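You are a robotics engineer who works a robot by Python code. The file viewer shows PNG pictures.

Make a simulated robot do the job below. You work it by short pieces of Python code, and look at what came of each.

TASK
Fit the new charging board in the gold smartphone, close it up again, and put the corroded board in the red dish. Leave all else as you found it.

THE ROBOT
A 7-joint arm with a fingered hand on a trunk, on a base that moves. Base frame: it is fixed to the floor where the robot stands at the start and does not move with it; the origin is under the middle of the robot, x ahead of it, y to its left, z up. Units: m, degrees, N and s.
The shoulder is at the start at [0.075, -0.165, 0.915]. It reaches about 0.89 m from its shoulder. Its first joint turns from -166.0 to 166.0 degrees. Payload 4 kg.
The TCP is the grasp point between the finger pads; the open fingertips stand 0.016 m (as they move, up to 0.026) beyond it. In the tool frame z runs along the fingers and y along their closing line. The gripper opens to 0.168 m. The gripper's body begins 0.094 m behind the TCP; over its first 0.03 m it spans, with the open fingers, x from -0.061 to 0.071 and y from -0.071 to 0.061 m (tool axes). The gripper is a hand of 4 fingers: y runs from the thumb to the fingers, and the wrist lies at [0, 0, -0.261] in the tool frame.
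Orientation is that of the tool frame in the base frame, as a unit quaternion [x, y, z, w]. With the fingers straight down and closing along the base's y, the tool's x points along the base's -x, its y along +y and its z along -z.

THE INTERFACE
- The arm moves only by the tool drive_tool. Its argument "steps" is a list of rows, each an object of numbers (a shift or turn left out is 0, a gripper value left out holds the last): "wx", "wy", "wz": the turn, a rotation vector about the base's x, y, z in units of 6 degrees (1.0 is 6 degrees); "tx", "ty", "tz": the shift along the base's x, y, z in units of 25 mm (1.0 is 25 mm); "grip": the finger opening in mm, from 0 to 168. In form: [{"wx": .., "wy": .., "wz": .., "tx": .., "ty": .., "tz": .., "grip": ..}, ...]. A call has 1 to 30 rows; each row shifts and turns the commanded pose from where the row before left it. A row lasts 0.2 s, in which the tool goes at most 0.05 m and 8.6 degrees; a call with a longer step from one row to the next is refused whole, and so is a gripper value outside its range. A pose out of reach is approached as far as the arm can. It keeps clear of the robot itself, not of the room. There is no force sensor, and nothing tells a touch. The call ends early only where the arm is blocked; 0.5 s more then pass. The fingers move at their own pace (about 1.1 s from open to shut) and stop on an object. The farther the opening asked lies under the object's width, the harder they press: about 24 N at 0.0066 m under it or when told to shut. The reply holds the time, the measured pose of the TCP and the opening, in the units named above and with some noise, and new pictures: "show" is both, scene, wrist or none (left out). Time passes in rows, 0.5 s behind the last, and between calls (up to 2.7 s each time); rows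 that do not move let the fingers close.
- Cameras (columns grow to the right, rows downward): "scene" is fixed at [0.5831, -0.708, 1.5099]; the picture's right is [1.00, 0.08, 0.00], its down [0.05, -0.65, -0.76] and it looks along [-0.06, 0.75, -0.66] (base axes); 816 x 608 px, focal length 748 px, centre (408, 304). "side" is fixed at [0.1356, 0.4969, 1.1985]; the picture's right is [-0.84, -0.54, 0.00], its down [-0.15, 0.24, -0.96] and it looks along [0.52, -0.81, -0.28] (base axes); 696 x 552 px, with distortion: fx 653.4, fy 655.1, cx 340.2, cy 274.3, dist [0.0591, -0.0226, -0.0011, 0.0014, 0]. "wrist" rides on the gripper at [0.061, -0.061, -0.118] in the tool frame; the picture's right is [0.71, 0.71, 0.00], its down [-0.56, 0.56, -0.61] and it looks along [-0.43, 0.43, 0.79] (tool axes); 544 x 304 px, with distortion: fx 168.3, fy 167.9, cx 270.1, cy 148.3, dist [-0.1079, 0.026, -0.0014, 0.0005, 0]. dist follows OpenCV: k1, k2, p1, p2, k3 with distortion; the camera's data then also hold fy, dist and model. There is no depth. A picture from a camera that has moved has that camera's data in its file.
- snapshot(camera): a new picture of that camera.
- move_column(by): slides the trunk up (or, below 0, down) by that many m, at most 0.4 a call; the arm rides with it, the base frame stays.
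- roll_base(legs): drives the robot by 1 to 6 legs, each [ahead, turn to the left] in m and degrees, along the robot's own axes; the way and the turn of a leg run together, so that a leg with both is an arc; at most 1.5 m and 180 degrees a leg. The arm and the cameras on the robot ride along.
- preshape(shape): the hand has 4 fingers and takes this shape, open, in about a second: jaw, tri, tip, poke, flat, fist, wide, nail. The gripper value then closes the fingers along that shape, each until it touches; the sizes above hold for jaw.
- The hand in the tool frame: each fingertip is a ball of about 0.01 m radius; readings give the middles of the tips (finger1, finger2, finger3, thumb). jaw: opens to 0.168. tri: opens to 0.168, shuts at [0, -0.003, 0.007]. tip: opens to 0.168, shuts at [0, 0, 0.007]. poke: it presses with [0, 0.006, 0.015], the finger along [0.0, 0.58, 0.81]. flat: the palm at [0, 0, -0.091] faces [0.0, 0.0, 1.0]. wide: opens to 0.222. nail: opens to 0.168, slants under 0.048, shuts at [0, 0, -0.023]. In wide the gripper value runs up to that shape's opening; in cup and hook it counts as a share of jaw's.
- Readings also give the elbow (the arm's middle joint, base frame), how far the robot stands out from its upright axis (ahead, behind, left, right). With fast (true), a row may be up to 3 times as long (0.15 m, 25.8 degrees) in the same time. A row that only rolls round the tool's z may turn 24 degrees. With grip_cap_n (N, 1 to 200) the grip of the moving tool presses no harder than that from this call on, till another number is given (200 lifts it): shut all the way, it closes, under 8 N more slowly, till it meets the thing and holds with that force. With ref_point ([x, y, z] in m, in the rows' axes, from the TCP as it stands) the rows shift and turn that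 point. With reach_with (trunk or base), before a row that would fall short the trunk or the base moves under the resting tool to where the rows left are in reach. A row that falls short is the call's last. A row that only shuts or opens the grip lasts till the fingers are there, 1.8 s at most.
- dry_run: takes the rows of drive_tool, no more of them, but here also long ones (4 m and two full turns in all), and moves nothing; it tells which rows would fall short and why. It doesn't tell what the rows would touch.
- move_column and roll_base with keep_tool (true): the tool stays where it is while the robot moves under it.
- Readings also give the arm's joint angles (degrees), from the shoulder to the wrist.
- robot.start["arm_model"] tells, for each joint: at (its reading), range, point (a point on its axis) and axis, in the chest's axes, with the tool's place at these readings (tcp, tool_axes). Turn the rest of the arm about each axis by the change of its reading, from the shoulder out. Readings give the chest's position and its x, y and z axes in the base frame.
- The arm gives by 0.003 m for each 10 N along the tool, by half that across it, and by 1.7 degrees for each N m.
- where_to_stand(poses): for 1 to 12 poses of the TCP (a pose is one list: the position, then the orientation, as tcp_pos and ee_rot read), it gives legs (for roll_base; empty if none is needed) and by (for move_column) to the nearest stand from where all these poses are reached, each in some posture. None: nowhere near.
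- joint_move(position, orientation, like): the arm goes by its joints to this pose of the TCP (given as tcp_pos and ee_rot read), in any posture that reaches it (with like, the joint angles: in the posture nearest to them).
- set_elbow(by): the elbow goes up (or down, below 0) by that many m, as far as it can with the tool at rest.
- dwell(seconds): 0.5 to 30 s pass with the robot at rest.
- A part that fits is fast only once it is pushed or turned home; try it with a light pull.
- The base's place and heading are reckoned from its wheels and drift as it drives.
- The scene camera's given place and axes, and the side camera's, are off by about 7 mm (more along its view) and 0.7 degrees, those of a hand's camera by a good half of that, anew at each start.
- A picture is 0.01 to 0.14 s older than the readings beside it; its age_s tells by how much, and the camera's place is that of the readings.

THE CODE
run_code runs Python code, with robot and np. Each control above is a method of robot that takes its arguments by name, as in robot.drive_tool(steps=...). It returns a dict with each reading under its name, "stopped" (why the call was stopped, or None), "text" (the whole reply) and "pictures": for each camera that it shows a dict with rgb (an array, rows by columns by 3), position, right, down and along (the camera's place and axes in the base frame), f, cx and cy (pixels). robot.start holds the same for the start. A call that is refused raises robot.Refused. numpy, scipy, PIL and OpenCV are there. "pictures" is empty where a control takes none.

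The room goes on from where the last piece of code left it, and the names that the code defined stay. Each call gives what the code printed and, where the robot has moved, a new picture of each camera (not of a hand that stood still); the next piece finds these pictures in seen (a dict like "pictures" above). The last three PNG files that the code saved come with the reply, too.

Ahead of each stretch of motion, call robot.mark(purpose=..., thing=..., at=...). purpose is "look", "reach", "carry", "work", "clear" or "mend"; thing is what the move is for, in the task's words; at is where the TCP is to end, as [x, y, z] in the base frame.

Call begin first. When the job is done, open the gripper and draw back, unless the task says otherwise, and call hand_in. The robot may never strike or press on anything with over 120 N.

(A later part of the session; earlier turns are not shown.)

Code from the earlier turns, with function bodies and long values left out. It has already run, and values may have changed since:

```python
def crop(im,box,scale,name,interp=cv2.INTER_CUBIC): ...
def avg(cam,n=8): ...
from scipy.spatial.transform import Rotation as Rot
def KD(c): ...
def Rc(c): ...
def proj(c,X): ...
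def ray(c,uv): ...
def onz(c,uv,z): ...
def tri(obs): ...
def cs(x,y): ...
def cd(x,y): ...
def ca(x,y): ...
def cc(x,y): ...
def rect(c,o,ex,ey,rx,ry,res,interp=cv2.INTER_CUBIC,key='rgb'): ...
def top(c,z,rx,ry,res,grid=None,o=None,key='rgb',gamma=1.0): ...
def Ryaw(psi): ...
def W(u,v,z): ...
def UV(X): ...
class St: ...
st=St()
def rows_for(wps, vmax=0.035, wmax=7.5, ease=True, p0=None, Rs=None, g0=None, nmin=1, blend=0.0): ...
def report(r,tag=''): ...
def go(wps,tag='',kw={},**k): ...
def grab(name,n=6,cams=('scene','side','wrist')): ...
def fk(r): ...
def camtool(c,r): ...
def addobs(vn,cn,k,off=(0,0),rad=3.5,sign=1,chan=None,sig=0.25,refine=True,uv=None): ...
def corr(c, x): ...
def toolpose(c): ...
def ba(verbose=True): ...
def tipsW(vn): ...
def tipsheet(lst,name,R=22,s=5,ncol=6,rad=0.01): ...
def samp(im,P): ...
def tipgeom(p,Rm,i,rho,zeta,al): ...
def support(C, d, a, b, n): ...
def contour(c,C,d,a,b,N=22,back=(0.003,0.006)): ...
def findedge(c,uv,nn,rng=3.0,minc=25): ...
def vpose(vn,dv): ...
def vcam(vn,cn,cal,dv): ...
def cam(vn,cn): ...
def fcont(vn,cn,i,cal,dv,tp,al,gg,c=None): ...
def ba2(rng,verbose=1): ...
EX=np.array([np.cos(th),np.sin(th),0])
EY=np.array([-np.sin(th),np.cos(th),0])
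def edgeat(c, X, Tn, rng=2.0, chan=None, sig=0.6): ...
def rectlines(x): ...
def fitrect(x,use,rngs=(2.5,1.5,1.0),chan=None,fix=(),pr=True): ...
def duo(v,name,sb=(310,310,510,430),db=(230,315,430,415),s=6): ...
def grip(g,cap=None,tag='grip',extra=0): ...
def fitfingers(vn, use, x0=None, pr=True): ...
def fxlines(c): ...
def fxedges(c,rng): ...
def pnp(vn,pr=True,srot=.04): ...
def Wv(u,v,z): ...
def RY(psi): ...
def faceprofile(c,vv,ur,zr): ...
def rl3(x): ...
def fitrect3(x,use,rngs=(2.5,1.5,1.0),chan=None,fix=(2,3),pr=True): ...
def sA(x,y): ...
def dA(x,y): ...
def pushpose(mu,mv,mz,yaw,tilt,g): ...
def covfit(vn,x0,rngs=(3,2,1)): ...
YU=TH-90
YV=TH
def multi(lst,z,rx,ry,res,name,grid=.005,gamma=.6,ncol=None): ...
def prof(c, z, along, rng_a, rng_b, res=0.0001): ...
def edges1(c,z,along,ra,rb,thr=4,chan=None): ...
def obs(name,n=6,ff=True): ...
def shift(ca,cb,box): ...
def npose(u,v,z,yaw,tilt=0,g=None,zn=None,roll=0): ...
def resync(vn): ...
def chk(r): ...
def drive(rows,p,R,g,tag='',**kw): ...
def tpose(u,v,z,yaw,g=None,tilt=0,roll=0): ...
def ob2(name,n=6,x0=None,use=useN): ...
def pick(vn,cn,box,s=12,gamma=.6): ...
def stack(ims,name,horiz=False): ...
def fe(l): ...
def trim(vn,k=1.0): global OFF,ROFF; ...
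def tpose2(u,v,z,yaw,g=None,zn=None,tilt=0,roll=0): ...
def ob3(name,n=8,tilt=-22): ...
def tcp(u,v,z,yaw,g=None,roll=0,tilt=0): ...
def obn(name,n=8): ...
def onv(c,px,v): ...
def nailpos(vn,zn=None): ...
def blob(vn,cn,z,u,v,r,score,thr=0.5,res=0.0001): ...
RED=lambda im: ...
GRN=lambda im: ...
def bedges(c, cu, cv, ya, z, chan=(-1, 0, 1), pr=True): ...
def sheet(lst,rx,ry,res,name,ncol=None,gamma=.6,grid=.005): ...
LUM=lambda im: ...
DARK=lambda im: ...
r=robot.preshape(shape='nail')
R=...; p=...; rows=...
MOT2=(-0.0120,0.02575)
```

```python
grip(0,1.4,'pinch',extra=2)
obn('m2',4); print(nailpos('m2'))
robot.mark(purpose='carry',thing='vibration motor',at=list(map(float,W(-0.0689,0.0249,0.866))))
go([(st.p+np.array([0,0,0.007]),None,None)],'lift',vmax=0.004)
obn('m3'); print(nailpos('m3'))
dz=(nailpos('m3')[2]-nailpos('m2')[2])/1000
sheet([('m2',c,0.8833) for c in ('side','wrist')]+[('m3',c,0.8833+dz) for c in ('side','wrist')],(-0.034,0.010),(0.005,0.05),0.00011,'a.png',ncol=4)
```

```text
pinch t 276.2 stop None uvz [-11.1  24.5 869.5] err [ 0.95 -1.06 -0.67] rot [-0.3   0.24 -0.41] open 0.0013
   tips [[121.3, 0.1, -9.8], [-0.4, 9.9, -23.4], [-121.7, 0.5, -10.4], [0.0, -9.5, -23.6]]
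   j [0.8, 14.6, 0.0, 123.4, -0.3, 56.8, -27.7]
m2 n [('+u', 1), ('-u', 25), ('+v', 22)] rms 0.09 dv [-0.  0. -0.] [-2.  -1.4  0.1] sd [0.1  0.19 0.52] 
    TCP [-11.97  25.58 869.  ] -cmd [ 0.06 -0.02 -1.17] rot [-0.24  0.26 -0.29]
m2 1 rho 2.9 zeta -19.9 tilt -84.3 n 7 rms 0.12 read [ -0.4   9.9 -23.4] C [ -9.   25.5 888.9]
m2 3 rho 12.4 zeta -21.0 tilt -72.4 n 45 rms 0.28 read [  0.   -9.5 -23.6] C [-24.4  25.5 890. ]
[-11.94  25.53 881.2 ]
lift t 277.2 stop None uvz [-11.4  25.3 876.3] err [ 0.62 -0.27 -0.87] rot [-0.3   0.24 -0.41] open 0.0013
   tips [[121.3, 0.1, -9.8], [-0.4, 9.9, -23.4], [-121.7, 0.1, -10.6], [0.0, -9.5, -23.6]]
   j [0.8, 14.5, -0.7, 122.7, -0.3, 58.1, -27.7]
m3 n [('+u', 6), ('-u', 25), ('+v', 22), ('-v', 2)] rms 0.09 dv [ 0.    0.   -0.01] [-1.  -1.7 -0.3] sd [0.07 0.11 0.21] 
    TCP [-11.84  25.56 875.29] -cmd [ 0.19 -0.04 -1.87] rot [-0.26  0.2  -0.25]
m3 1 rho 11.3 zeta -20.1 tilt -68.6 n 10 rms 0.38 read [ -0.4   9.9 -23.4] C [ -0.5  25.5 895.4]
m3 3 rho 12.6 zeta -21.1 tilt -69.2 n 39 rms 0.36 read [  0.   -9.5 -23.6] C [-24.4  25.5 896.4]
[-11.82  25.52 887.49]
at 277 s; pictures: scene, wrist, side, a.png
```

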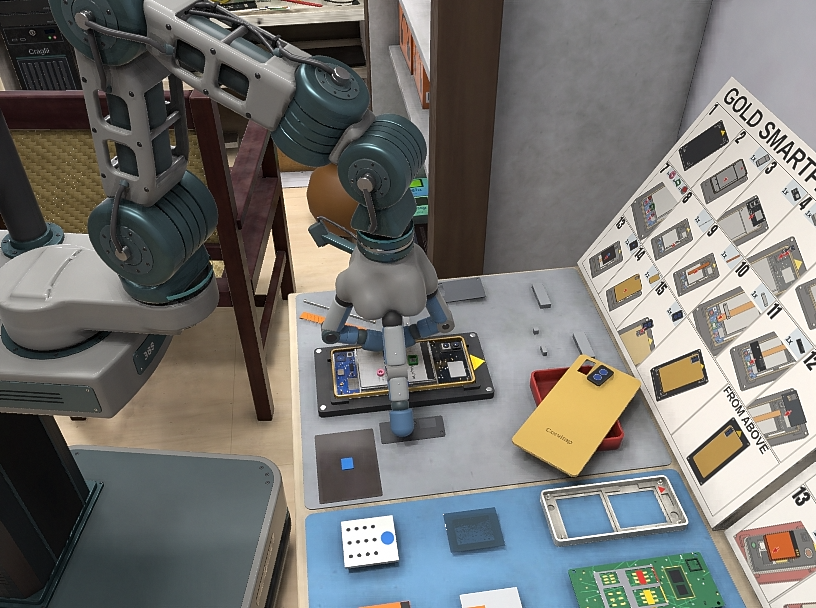

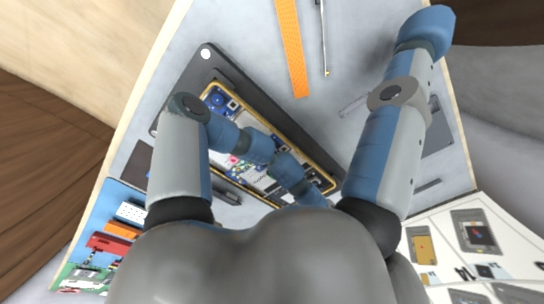

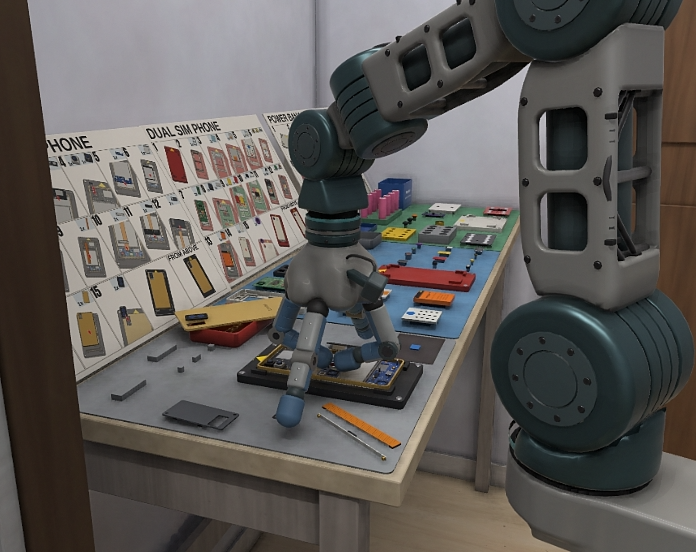

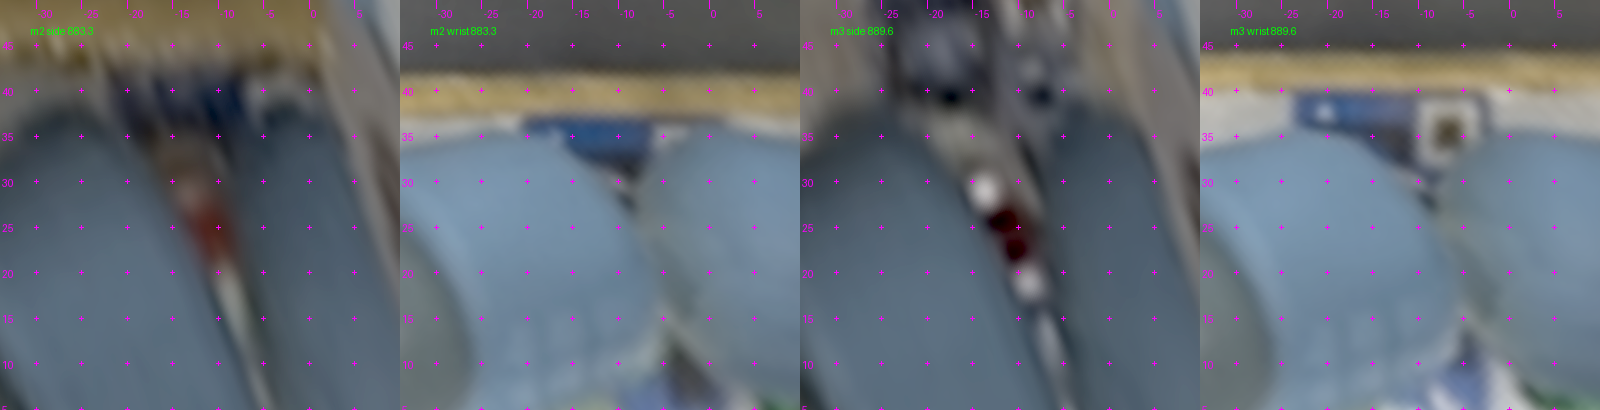

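```python
sheet([('m3','wrist',0.864),('m3','scene',0.864)],(-0.13,0.0),(0.06,0.17),0.00017,'a.png',grid=.01)
sheet([('nb10','wrist',0.864),('nb10','scene',0.864),('ob14','scene',0.864)],(-0.09,0.045),(-0.13,-0.055),0.00017,'b.png',grid=.01,ncol=2)
```

```text
at 277 s; pictures: a.png, b.png
```

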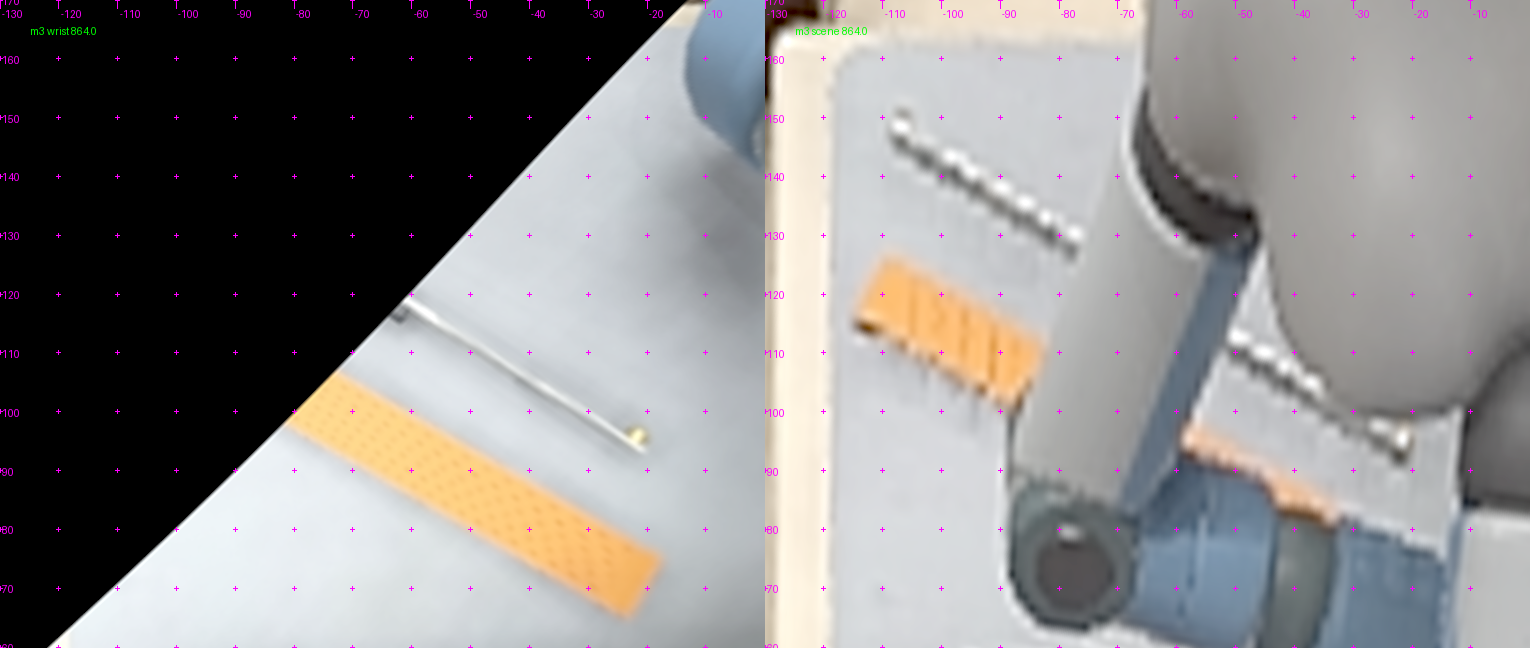

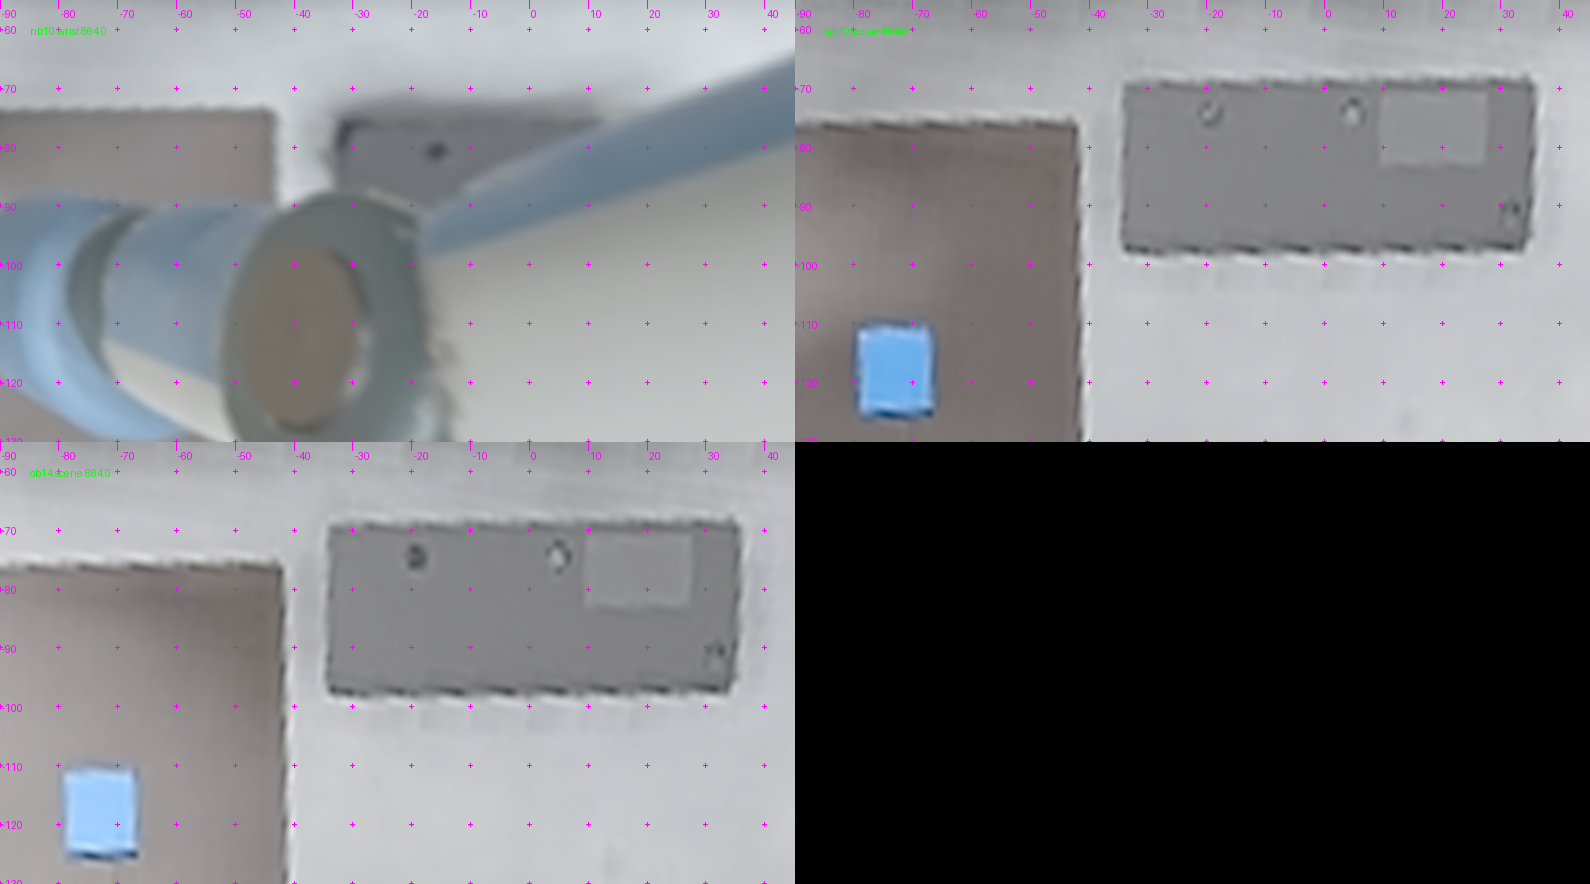

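```python
trim('m3'); YM=YU+12; MS=(-0.06895,0.0247)
go([npose(-0.018,0.0255,0.8885,YU+1),npose(MS[0]+0.005,MS[1],0.8885,YM-1),npose(MS[0],MS[1],0.8855,YM),npose(MS[0],MS[1],0.8815,YM)],'carry',vmax=0.012)
obn('m4'); print(nailpos('m4'))
zt=nailpos('m4')[2]/1000+0.00205
sheet([('m4',c,zt) for c in ('scene','side','wrist')],(-0.092,-0.046),(0.0,0.048),0.0001,'a.png',ncol=3)
```

```text
OFF [-0.19  0.04  1.87] [ 0.26 -0.2   0.25]
carry t 279.1 stop None uvz [-68.7  25.2 868.6] err [ 0.48  0.43 -2.57] rot [ 0.03  0.01 -0.37] open 0.0005
   tips [[121.3, 0.1, -9.8], [-0.4, 9.9, -23.4], [-121.7, 0.1, -10.6], [-0.2, -10.5, -22.7]]
   j [3.9, 16.2, -11.4, 135.0, -0.6, 56.2, -44.2]
m4 n [('-u', 10), ('+v', 19), ('-v', 10)] rms 0.11 dv [0.   0.   0.01] [-1.1 -0.  -0.6] sd [0.15 0.11 0.26] 
    TCP [-68.98  24.63 869.02] -cmd [ 0.16 -0.11 -2.15] rot [-0.01 -0.05 -0.48]
m4 1 rho 11.6 zeta -20.0 tilt -66.6 n 15 rms 0.36 read [ -0.4   9.9 -23.4] C [-57.8  26.9 889.1]
m4 3 rho 11.9 zeta -20.4 tilt -69.2 n 40 rms 0.35 read [ -0.2 -10.5 -22.7] C [-80.7  22.1 889.3]
[-69.05  24.59 881.22]
at 279 s; pictures: scene, wrist, side, a.png
```

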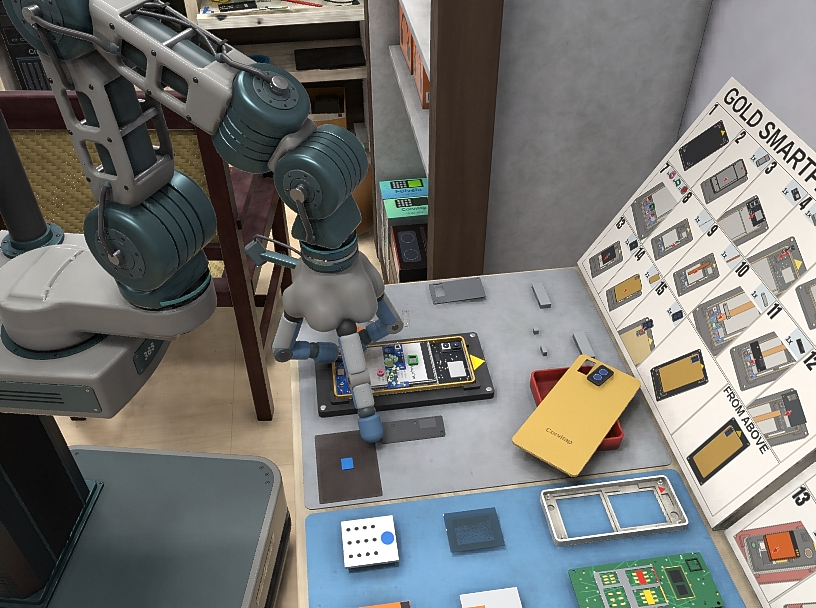

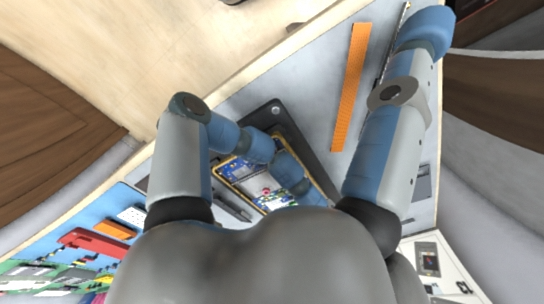

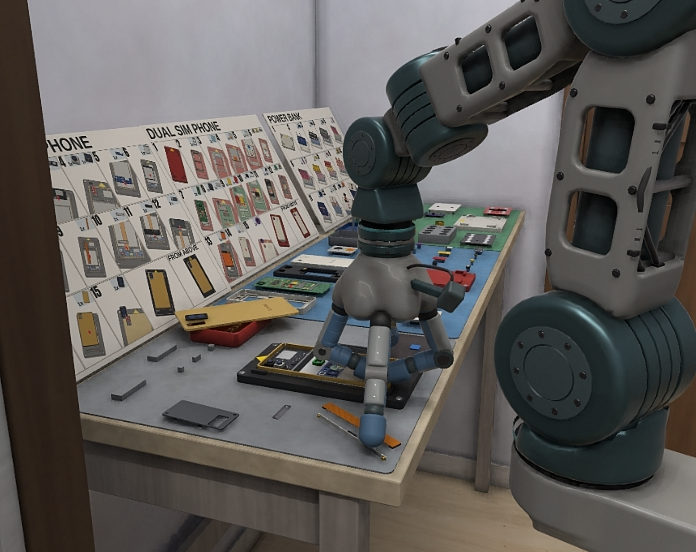

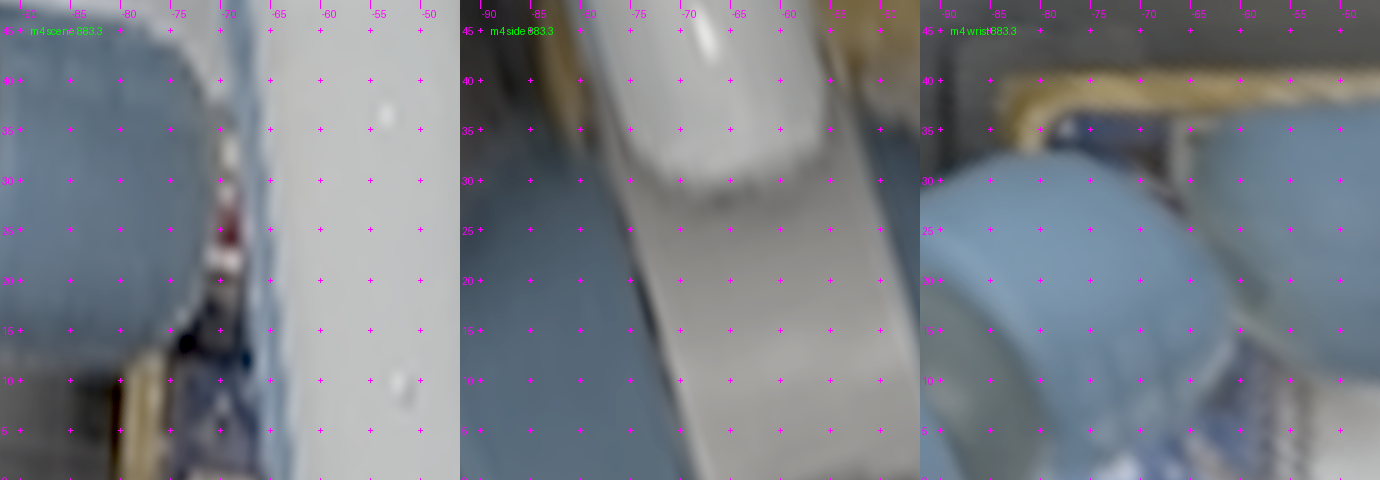

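```python
go([(st.p+np.array([0,0,-0.0040])+EY*0.0001+EX*0.0001,None,None)],'down',vmax=0.002)
obn('m5'); print(nailpos('m5'))
zt=nailpos('m5')[2]/1000+0.00205
sheet([('m5',c,zt) for c in ('scene','side','wrist')],(-0.092,-0.046),(0.0,0.048),0.0001,'a.png',ncol=3)
```

```text
down t 280.2 stop None uvz [-67.9  25.6 866.3] err [ 1.1   0.79 -0.87] rot [-0.04 -0.09  0.05] open 0.0005
   tips [[121.3, 0.1, -9.8], [-0.4, 9.9, -23.4], [-121.7, 0.1, -10.6], [-0.2, -10.5, -22.7]]
   j [3.9, 16.0, -11.0, 135.3, -0.5, 55.5, -44.6]
m5 n [('-u', 10), ('+v', 18), ('-v', 7)] rms 0.09 dv [0. 0. 0.] [ 0.6 -1.  -0.2] sd [0.16 0.11 0.29] 
    TCP [-68.45  24.98 866.05] -cmd [ 0.6   0.14 -1.12] rot [-0.08 -0.    0.05]
m5 1 rho 11.7 zeta -20.4 tilt -70.7 n 19 rms 0.43 read [ -0.4   9.9 -23.4] C [-57.1  27.4 886.5]
m5 3 rho 11.9 zeta -20.5 tilt -69.9 n 46 rms 0.38 read [ -0.2 -10.5 -22.7] C [-80.2  22.4 886.5]
[-68.49  24.95 878.25]
at 280 s; pictures: scene, wrist, side, a.png
```

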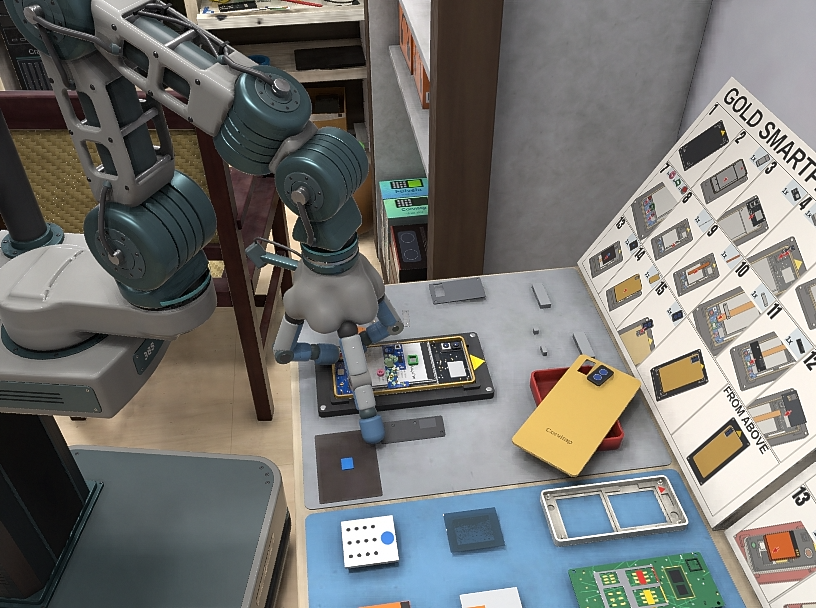

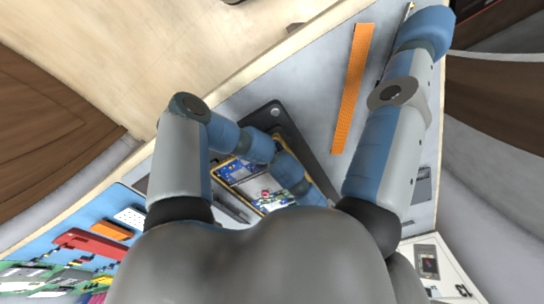

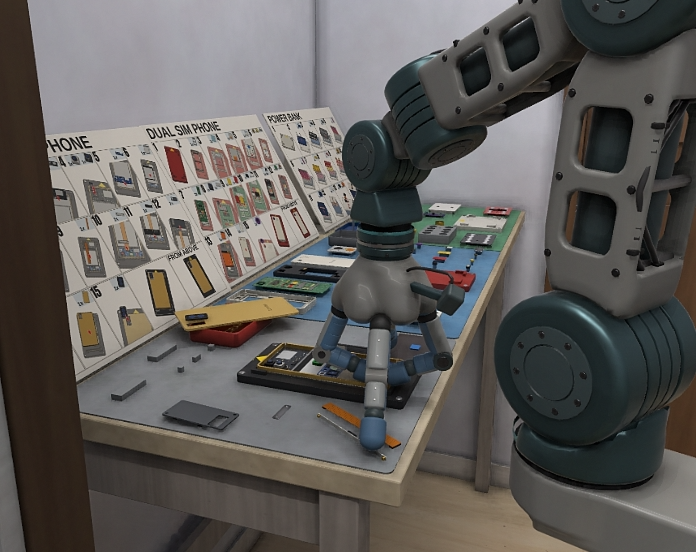

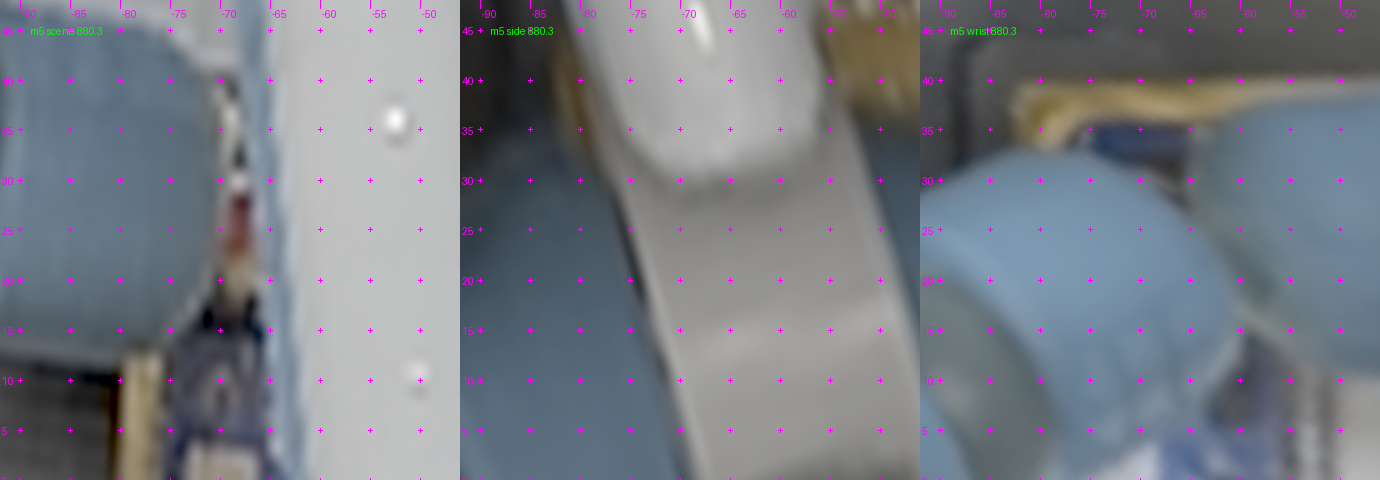

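```python
go([(st.p+np.array([0,0,-0.0007])-EY*0.0006-EX*0.0005,None,None)],'centre')
obn('m6'); print(nailpos('m6'))
zt=nailpos('m6')[2]/1000+0.00205
sheet([('m6',c,zt) for c in ('scene','side','wrist')],(-0.092,-0.046),(0.0,0.048),0.0001,'a.png',ncol=3)
```

```text
centre t 280.8 stop None uvz [-69.6  24.3 866.3] err [-0.04  0.02 -0.17] rot [-0.04 -0.09  0.05] open 0.0009
   tips [[121.3, 0.1, -9.8], [-0.4, 9.9, -23.4], [-121.7, 0.1, -10.6], [0.3, -10.6, -24.0]]
   j [4.0, 16.0, -11.0, 135.5, -0.5, 55.4, -44.7]
m6 n [('-u', 10), ('+v', 18), ('-v', 6)] rms 0.1 dv [0.   0.   0.01] [-1.3 -0.8 -0.6] sd [0.16 0.11 0.29] 
    TCP [-69.35  24.38 865.25] -cmd [ 0.19  0.14 -1.22] rot [-0.15  0.    0.01]
m6 1 rho 12.8 zeta -19.9 tilt -64.9 n 10 rms 0.18 read [ -0.4   9.9 -23.4] C [-56.9  27.1 885.2]
m6 3 rho 11.4 zeta -20.9 tilt -67.3 n 38 rms 0.28 read [  0.3 -10.6 -24. ] C [-80.6  21.9 886.1]
[-69.4   24.37 877.45]
at 281 s; pictures: scene, wrist, side, a.png
```

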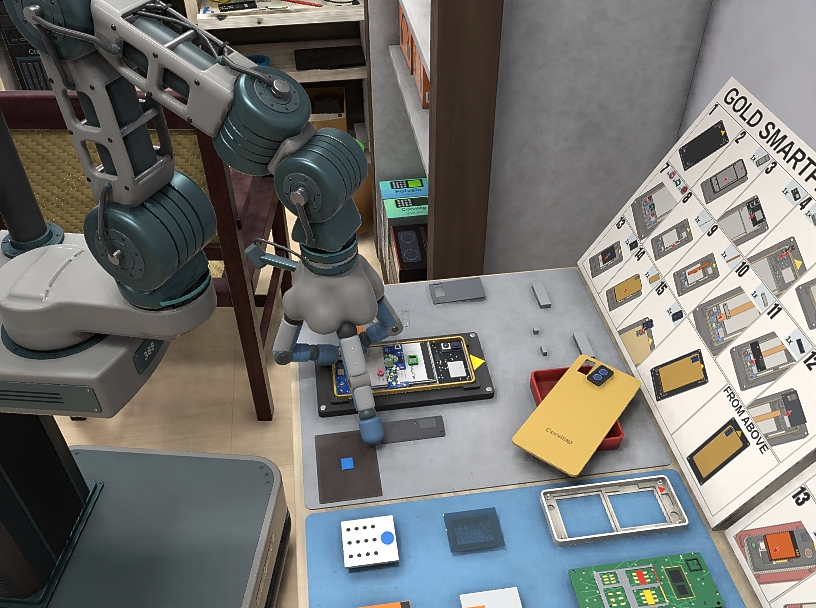

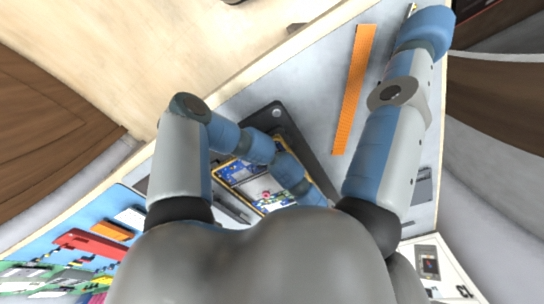

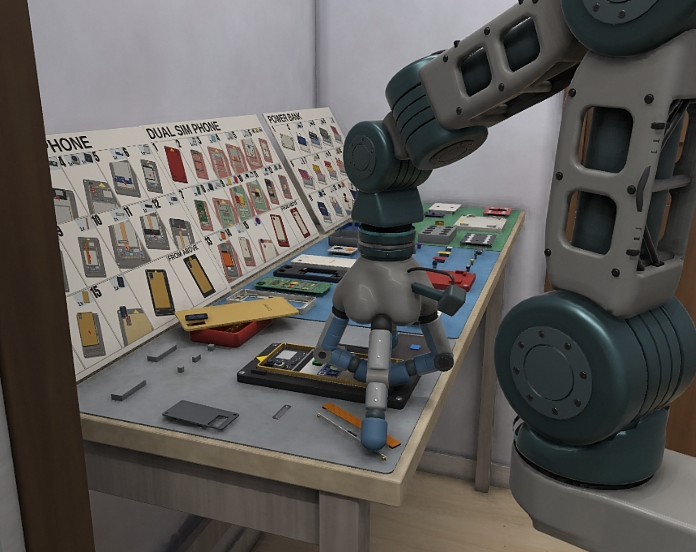

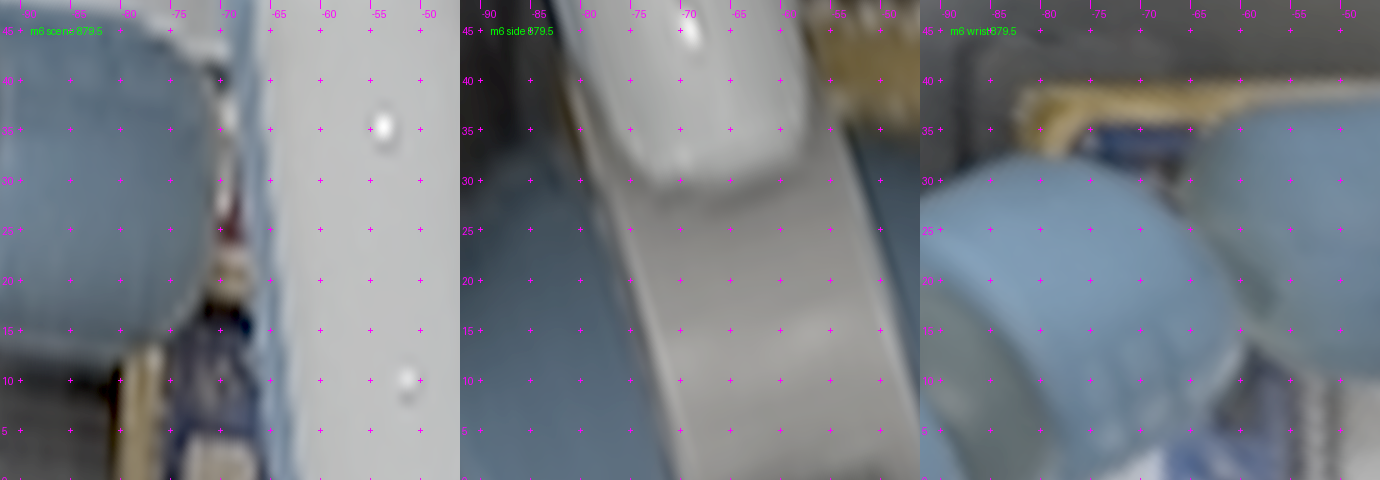

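```python
robot.mark(purpose='clear',thing='vibration motor',at=list(map(float,W(-0.069,0.0245,0.875))))
grip(5.5,4,'open')
PNK=lambda im: np.clip(im[...,0]-im[...,1],0,None)
PK2=(-0.0256,-0.0099)
robot.mark(purpose='reach',thing='pink microphone seal',at=list(map(float,W(PK2[0],PK2[1],0.869))))
go([(st.p+np.array([0,0,0.008]),None,None),npose(-0.062,0.020,0.890,YM-2),npose(PK2[0]-0.004,PK2[1]+0.003,0.891,YU+1),npose(PK2[0],PK2[1],0.8875,YU)],'to pink',vmax=0.012)
obn('p0',10); print(nailpos('p0'))
sheet([('p0',c,0.879) for c in ('scene','side','wrist')],(-0.088,-0.046),(-0.03,0.042),0.0001,'a.png',ncol=3)
sheet([('p0',c,0.8828) for c in ('side','wrist')]+[('m6','wrist',0.8828),('m6','scene',0.8828),('nb10','wrist',0.8828),('nb0','side',0.8828)],(-0.042,-0.010),(-0.025,0.005),0.00007,'b.png',ncol=3)
```

```text
open t 281.9 stop None uvz [-69.4  24.4 865.9] err [ 0.1   0.19 -0.57] rot [-0.04 -0.09  0.05] open 0.005
   tips [[121.3, 0.1, -9.8], [-0.2, 11.7, -23.6], [-121.7, 0.1, -10.6], [0.0, -11.5, -23.9]]
   j [4.0, 16.0, -11.0, 135.6, -0.5, 55.3, -44.7]
to pink t 284.0 stop None uvz [-25.  -10.1 875. ] err [ 0.81 -0.29 -2.17] rot [-0.26  0.2  -0.2 ] open 0.0064
   tips [[124.2, -0.2, -12.0], [-0.2, 11.7, -23.6], [-124.2, -0.2, -13.4], [0.6, -13.6, -23.1]]
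   j [3.9, 17.0, -0.2, 122.0, -0.1, 58.1, -33.6]
p0 n [('-u', 20), ('+v', 14), ('-v', 14)] rms 0.14 dv [0.   0.   0.01] [-1.7 -0.5 -0.6] sd [0.06 0.09 0.22] 
    TCP [-26.34 -10.32 875.33] -cmd [-0.55 -0.46 -1.84] rot [-0.25  0.15 -0.19]
p0 1 rho 15.6 zeta -20.0 tilt -54.1 n 10 rms 0.24 read [ -0.2  11.7 -23.6] C [-10.8 -10.3 895.3]
p0 3 rho 14.6 zeta -21.3 tilt -69.2 n 64 rms 0.35 read [  0.6 -13.6 -23.1] C [-41.  -10.3 896.6]
[-26.36 -10.32 887.53]
at 284 s; pictures: scene, wrist, side, a.png, b.png
```

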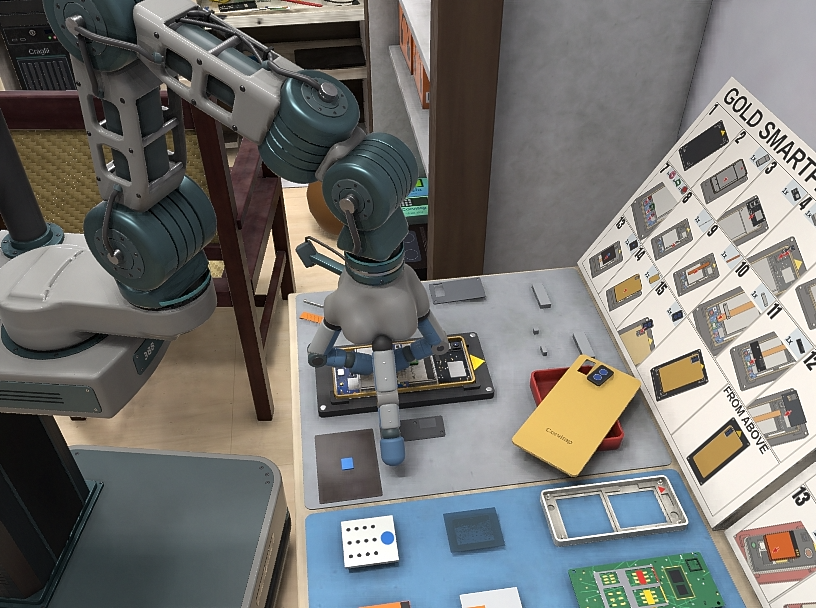

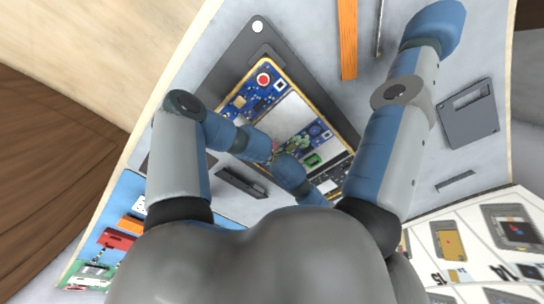

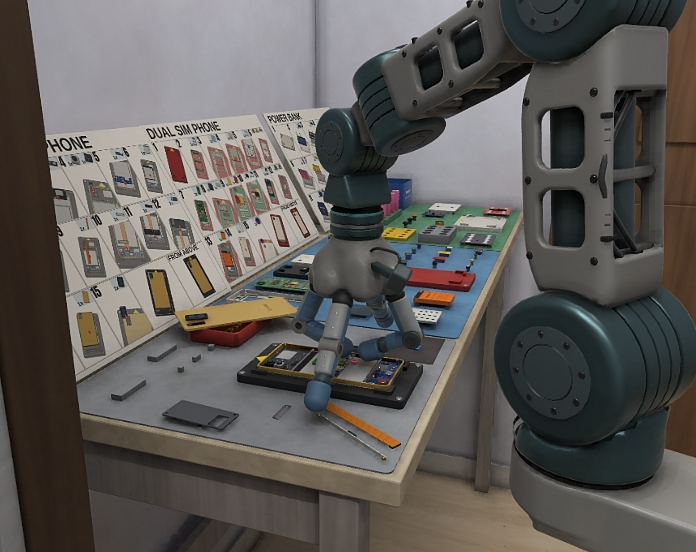

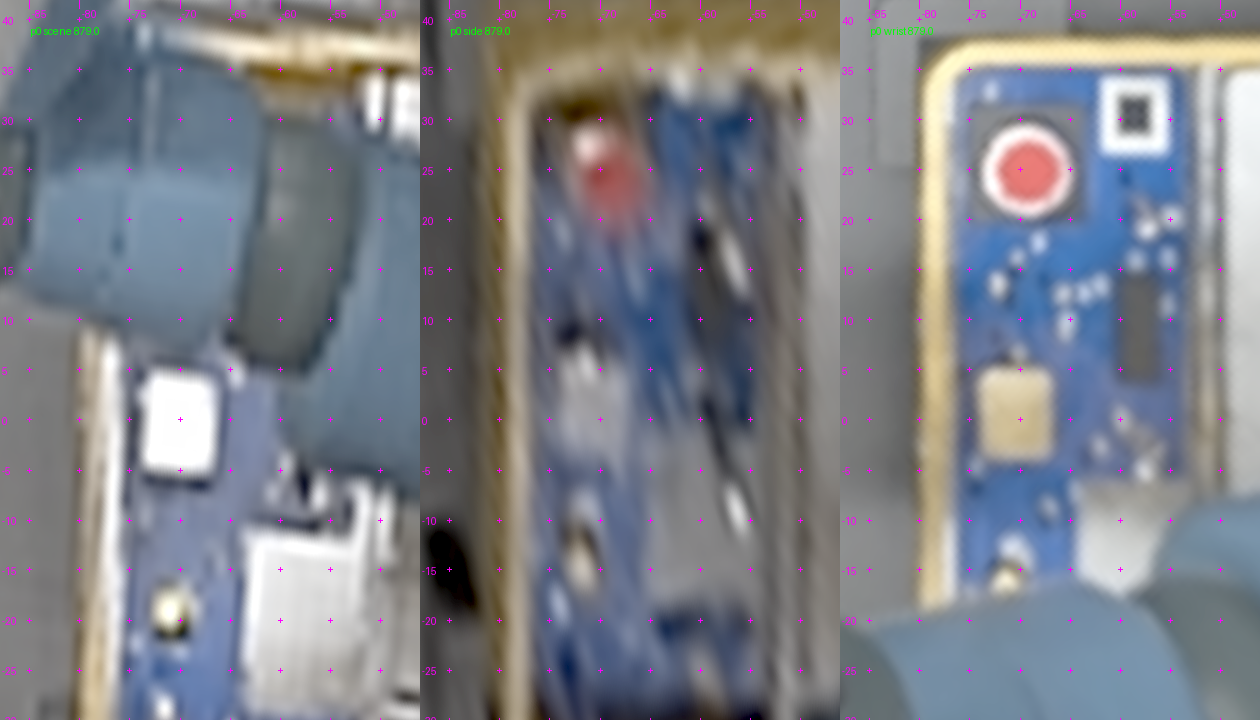

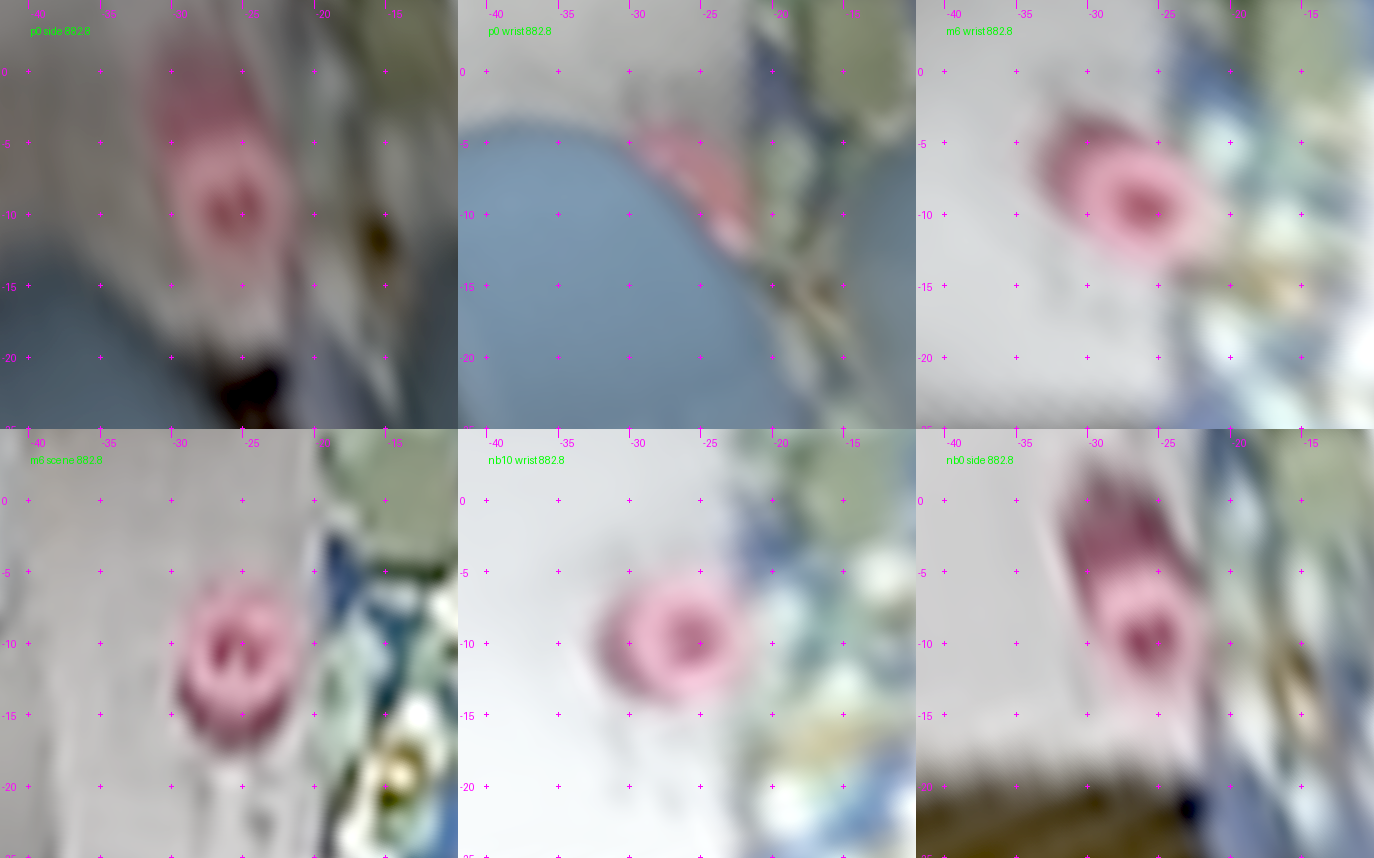

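```python
print('motor',[blob(vn,cn,0.879,-0.069,0.025,0.006,RED) for vn,cn in [('p0','wrist'),('p0','side'),('cx0b','wrist'),('cx0b','side')]])
trim('p0'); PK2=(-0.0256,-0.0098)
go([npose(PK2[0],PK2[1],0.8802,YU)],'down',vmax=0.003)
obn('p1',4); n1=nailpos('p1'); print(n1)
if abs(n1[0]+25.6)<0.8 and abs(n1[1]+9.8)<0.8 and 879.9<n1[2]<881.1:
    grip(0,1.4,'pinch',extra=2)
    obn('p2',4); print(nailpos('p2'))
    robot.mark(purpose='carry',thing='pink microphone seal',at=list(map(float,W(-0.071,-0.0177,0.866))))
    go([(st.p+np.array([0,0,0.007]),None,None)],'lift',vmax=0.004)
    obn('p3'); print(nailpos('p3'))
    dz=(nailpos('p3')[2]-nailpos('p2')[2])/1000
    sheet([('p2',c,0.8827) for c in ('side','wrist')]+[('p3',c,0.8827+dz) for c in ('side','wrist')],(-0.046,-0.006),(-0.03,0.015),0.0001,'a.png',ncol=4)
```

```text
motor [(array([-69.14,  24.84]), np.float64(6.3)), (array([-69.09,  24.41]), np.float64(6.8)), (array([-69.79,  25.16]), np.float64(6.0)), (array([-69.82,  24.47]), np.float64(7.0))]
   OFF [0.55 0.46 1.84] [ 0.25 -0.15  0.19]
down t 285.3 stop None uvz [-23.6  -9.5 869. ] err [ 1.43 -0.2  -0.84] rot [-0.23 -0.01 -0.14] open 0.0064
   tips [[124.2, -0.2, -12.0], [-0.2, 11.7, -23.6], [-124.2, -0.2, -13.4], [0.6, -13.6, -23.1]]
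   j [3.8, 17.0, 0.6, 122.8, -0.1, 56.6, -33.6]
p1 n [('-u', 18), ('+v', 14), ('-v', 15)] rms 0.13 dv [0. 0. 0.] [-1.4 -1.  -1.6] sd [0.06 0.09 0.2 ] 
    TCP [-25.55  -9.71 868.24] -cmd [-0.51 -0.38 -1.6 ] rot [-0.2   0.15 -0.05]
p1 1 rho 17.4 zeta -21.6 tilt -114.1 n 12 rms 0.40 read [ -0.2  11.7 -23.6] C [ -8.2  -9.7 889.9]
p1 3 rho 14.7 zeta -21.3 tilt -72.3 n 57 rms 0.36 read [  0.6 -13.6 -23.1] C [-40.2  -9.8 889.5]
[-25.55  -9.72 880.44]
pinch t 286.6 stop None uvz [-23.6  -9.6 869. ] err [ 1.41 -0.3  -0.84] rot [-0.23 -0.01 -0.14] open 0.0001
   tips [[121.6, -1.1, -9.7], [0.6, 9.1, -23.2], [-120.9, 0.0, -9.4], [-0.2, -8.5, -22.5]]
   j [3.8, 17.0, 0.5, 122.8, -0.1, 56.6, -33.6]
p2 n [('-u', 21), ('+v', 12), ('-v', 14)] rms 0.14 dv [0. 0. 0.] [-1.5 -0.9 -1.5] sd [0.06 0.1  0.21] 
    TCP [-25.58  -9.76 868.35] -cmd [-0.53 -0.42 -1.48] rot [-0.2   0.13 -0.06]
p2 1 rho 9.3 zeta -21.8 tilt -86.6 n 9 rms 0.30 read [  0.6   9.1 -23.2] C [-16.3  -9.8 890.2]
p2 3 rho 10.9 zeta -20.7 tilt -75.0 n 41 rms 0.32 read [ -0.2  -8.5 -22.5] C [-36.5  -9.8 889. ]
[-25.58  -9.77 880.55]
lift t 287.6 stop None uvz [-25.4  -9.  874.8] err [-0.4   0.32 -2.04] rot [-0.23 -0.01 -0.14] open 0.0001
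   tips [[121.6, -1.1, -9.7], [0.6, 9.1, -23.2], [-120.9, 0.0, -9.4], [-0.2, -8.5, -22.5]]
   j [3.9, 16.9, -0.1, 122.1, -0.1, 58.0, -33.5]
p3 n [('-u', 20), ('+v', 12), ('-v', 14)] rms 0.15 dv [0. 0. 0.] [-1.4 -1.  -0.4] sd [0.06 0.1  0.22] 
    TCP [-25.74  -9.52 874.93] -cmd [-0.69 -0.18 -1.91] rot [-0.28  0.13 -0.12]
p3 1 rho 12.3 zeta -20.2 tilt -16.8 n 9 rms 0.23 read [  0.6   9.1 -23.2] C [-13.4  -9.5 895.2]
p3 3 rho 11.3 zeta -20.7 tilt -69.6 n 50 rms 0.36 read [ -0.2  -8.5 -22.5] C [-37.   -9.5 895.7]
[-25.74  -9.51 887.13]
at 288 s; pictures: scene, wrist, side, a.png
```

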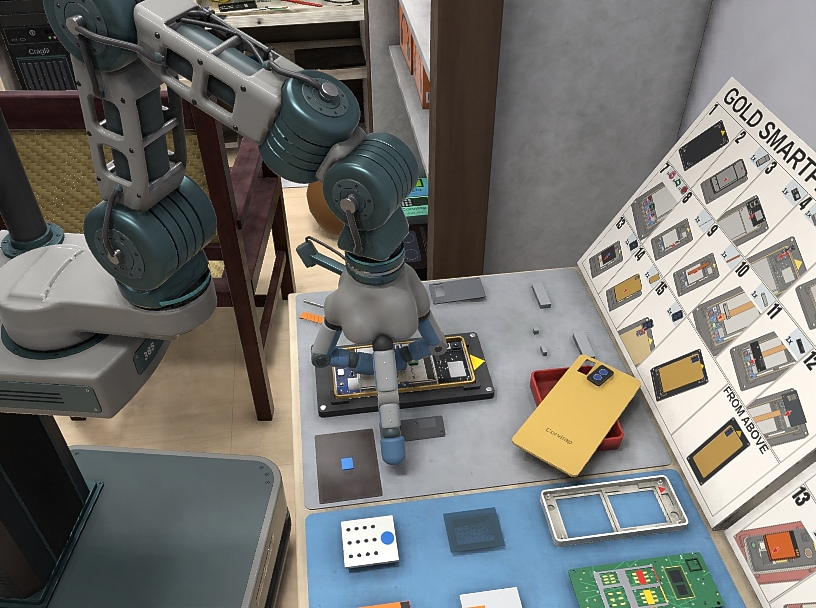

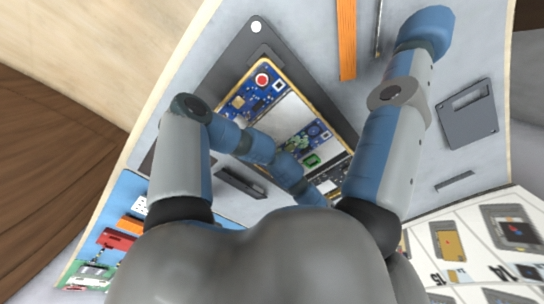

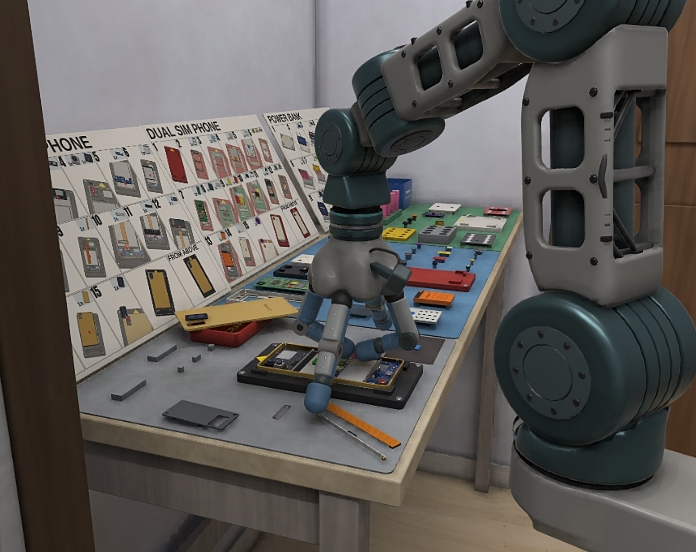

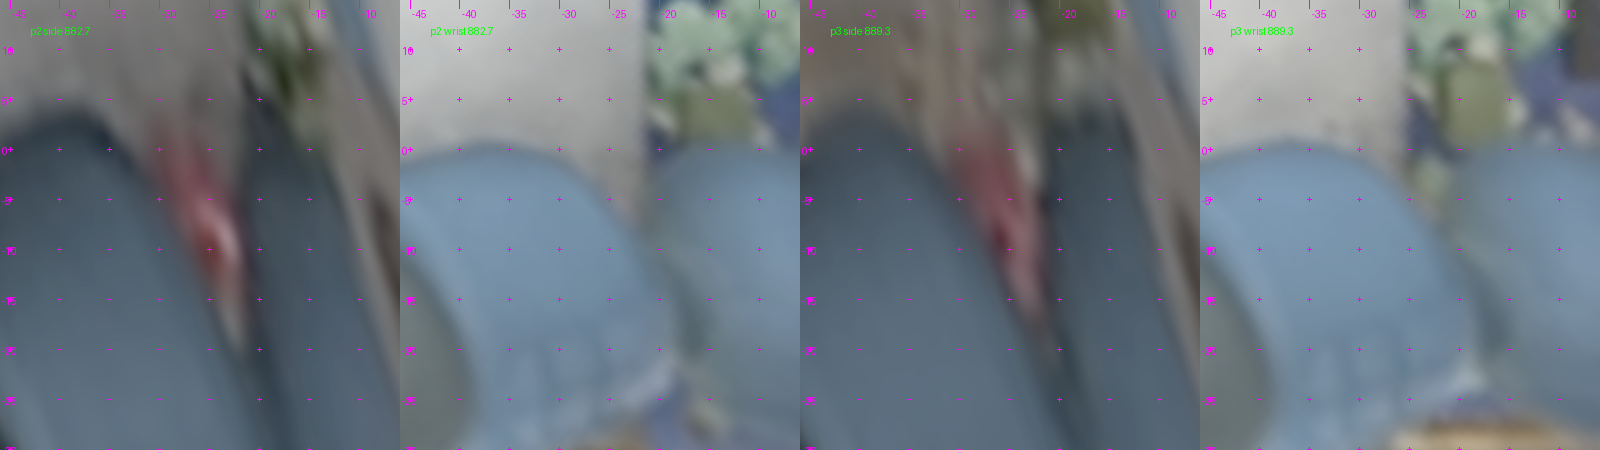

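```python
L=[('nb10','scene'),('nb10','side'),('nb10','wrist'),('p0','scene'),('p0','side'),('p0','wrist'),('m3','wrist'),('m1','wrist'),('m4','wrist'),('m4','scene')]
sheet([(a,b,0.8778) for a,b in L],(-0.079,-0.062),(-0.025,0.008),0.000055,'a.png',ncol=5,gamma=.9,grid=.002)
```

```text
at 288 s; pictures: a.png
```

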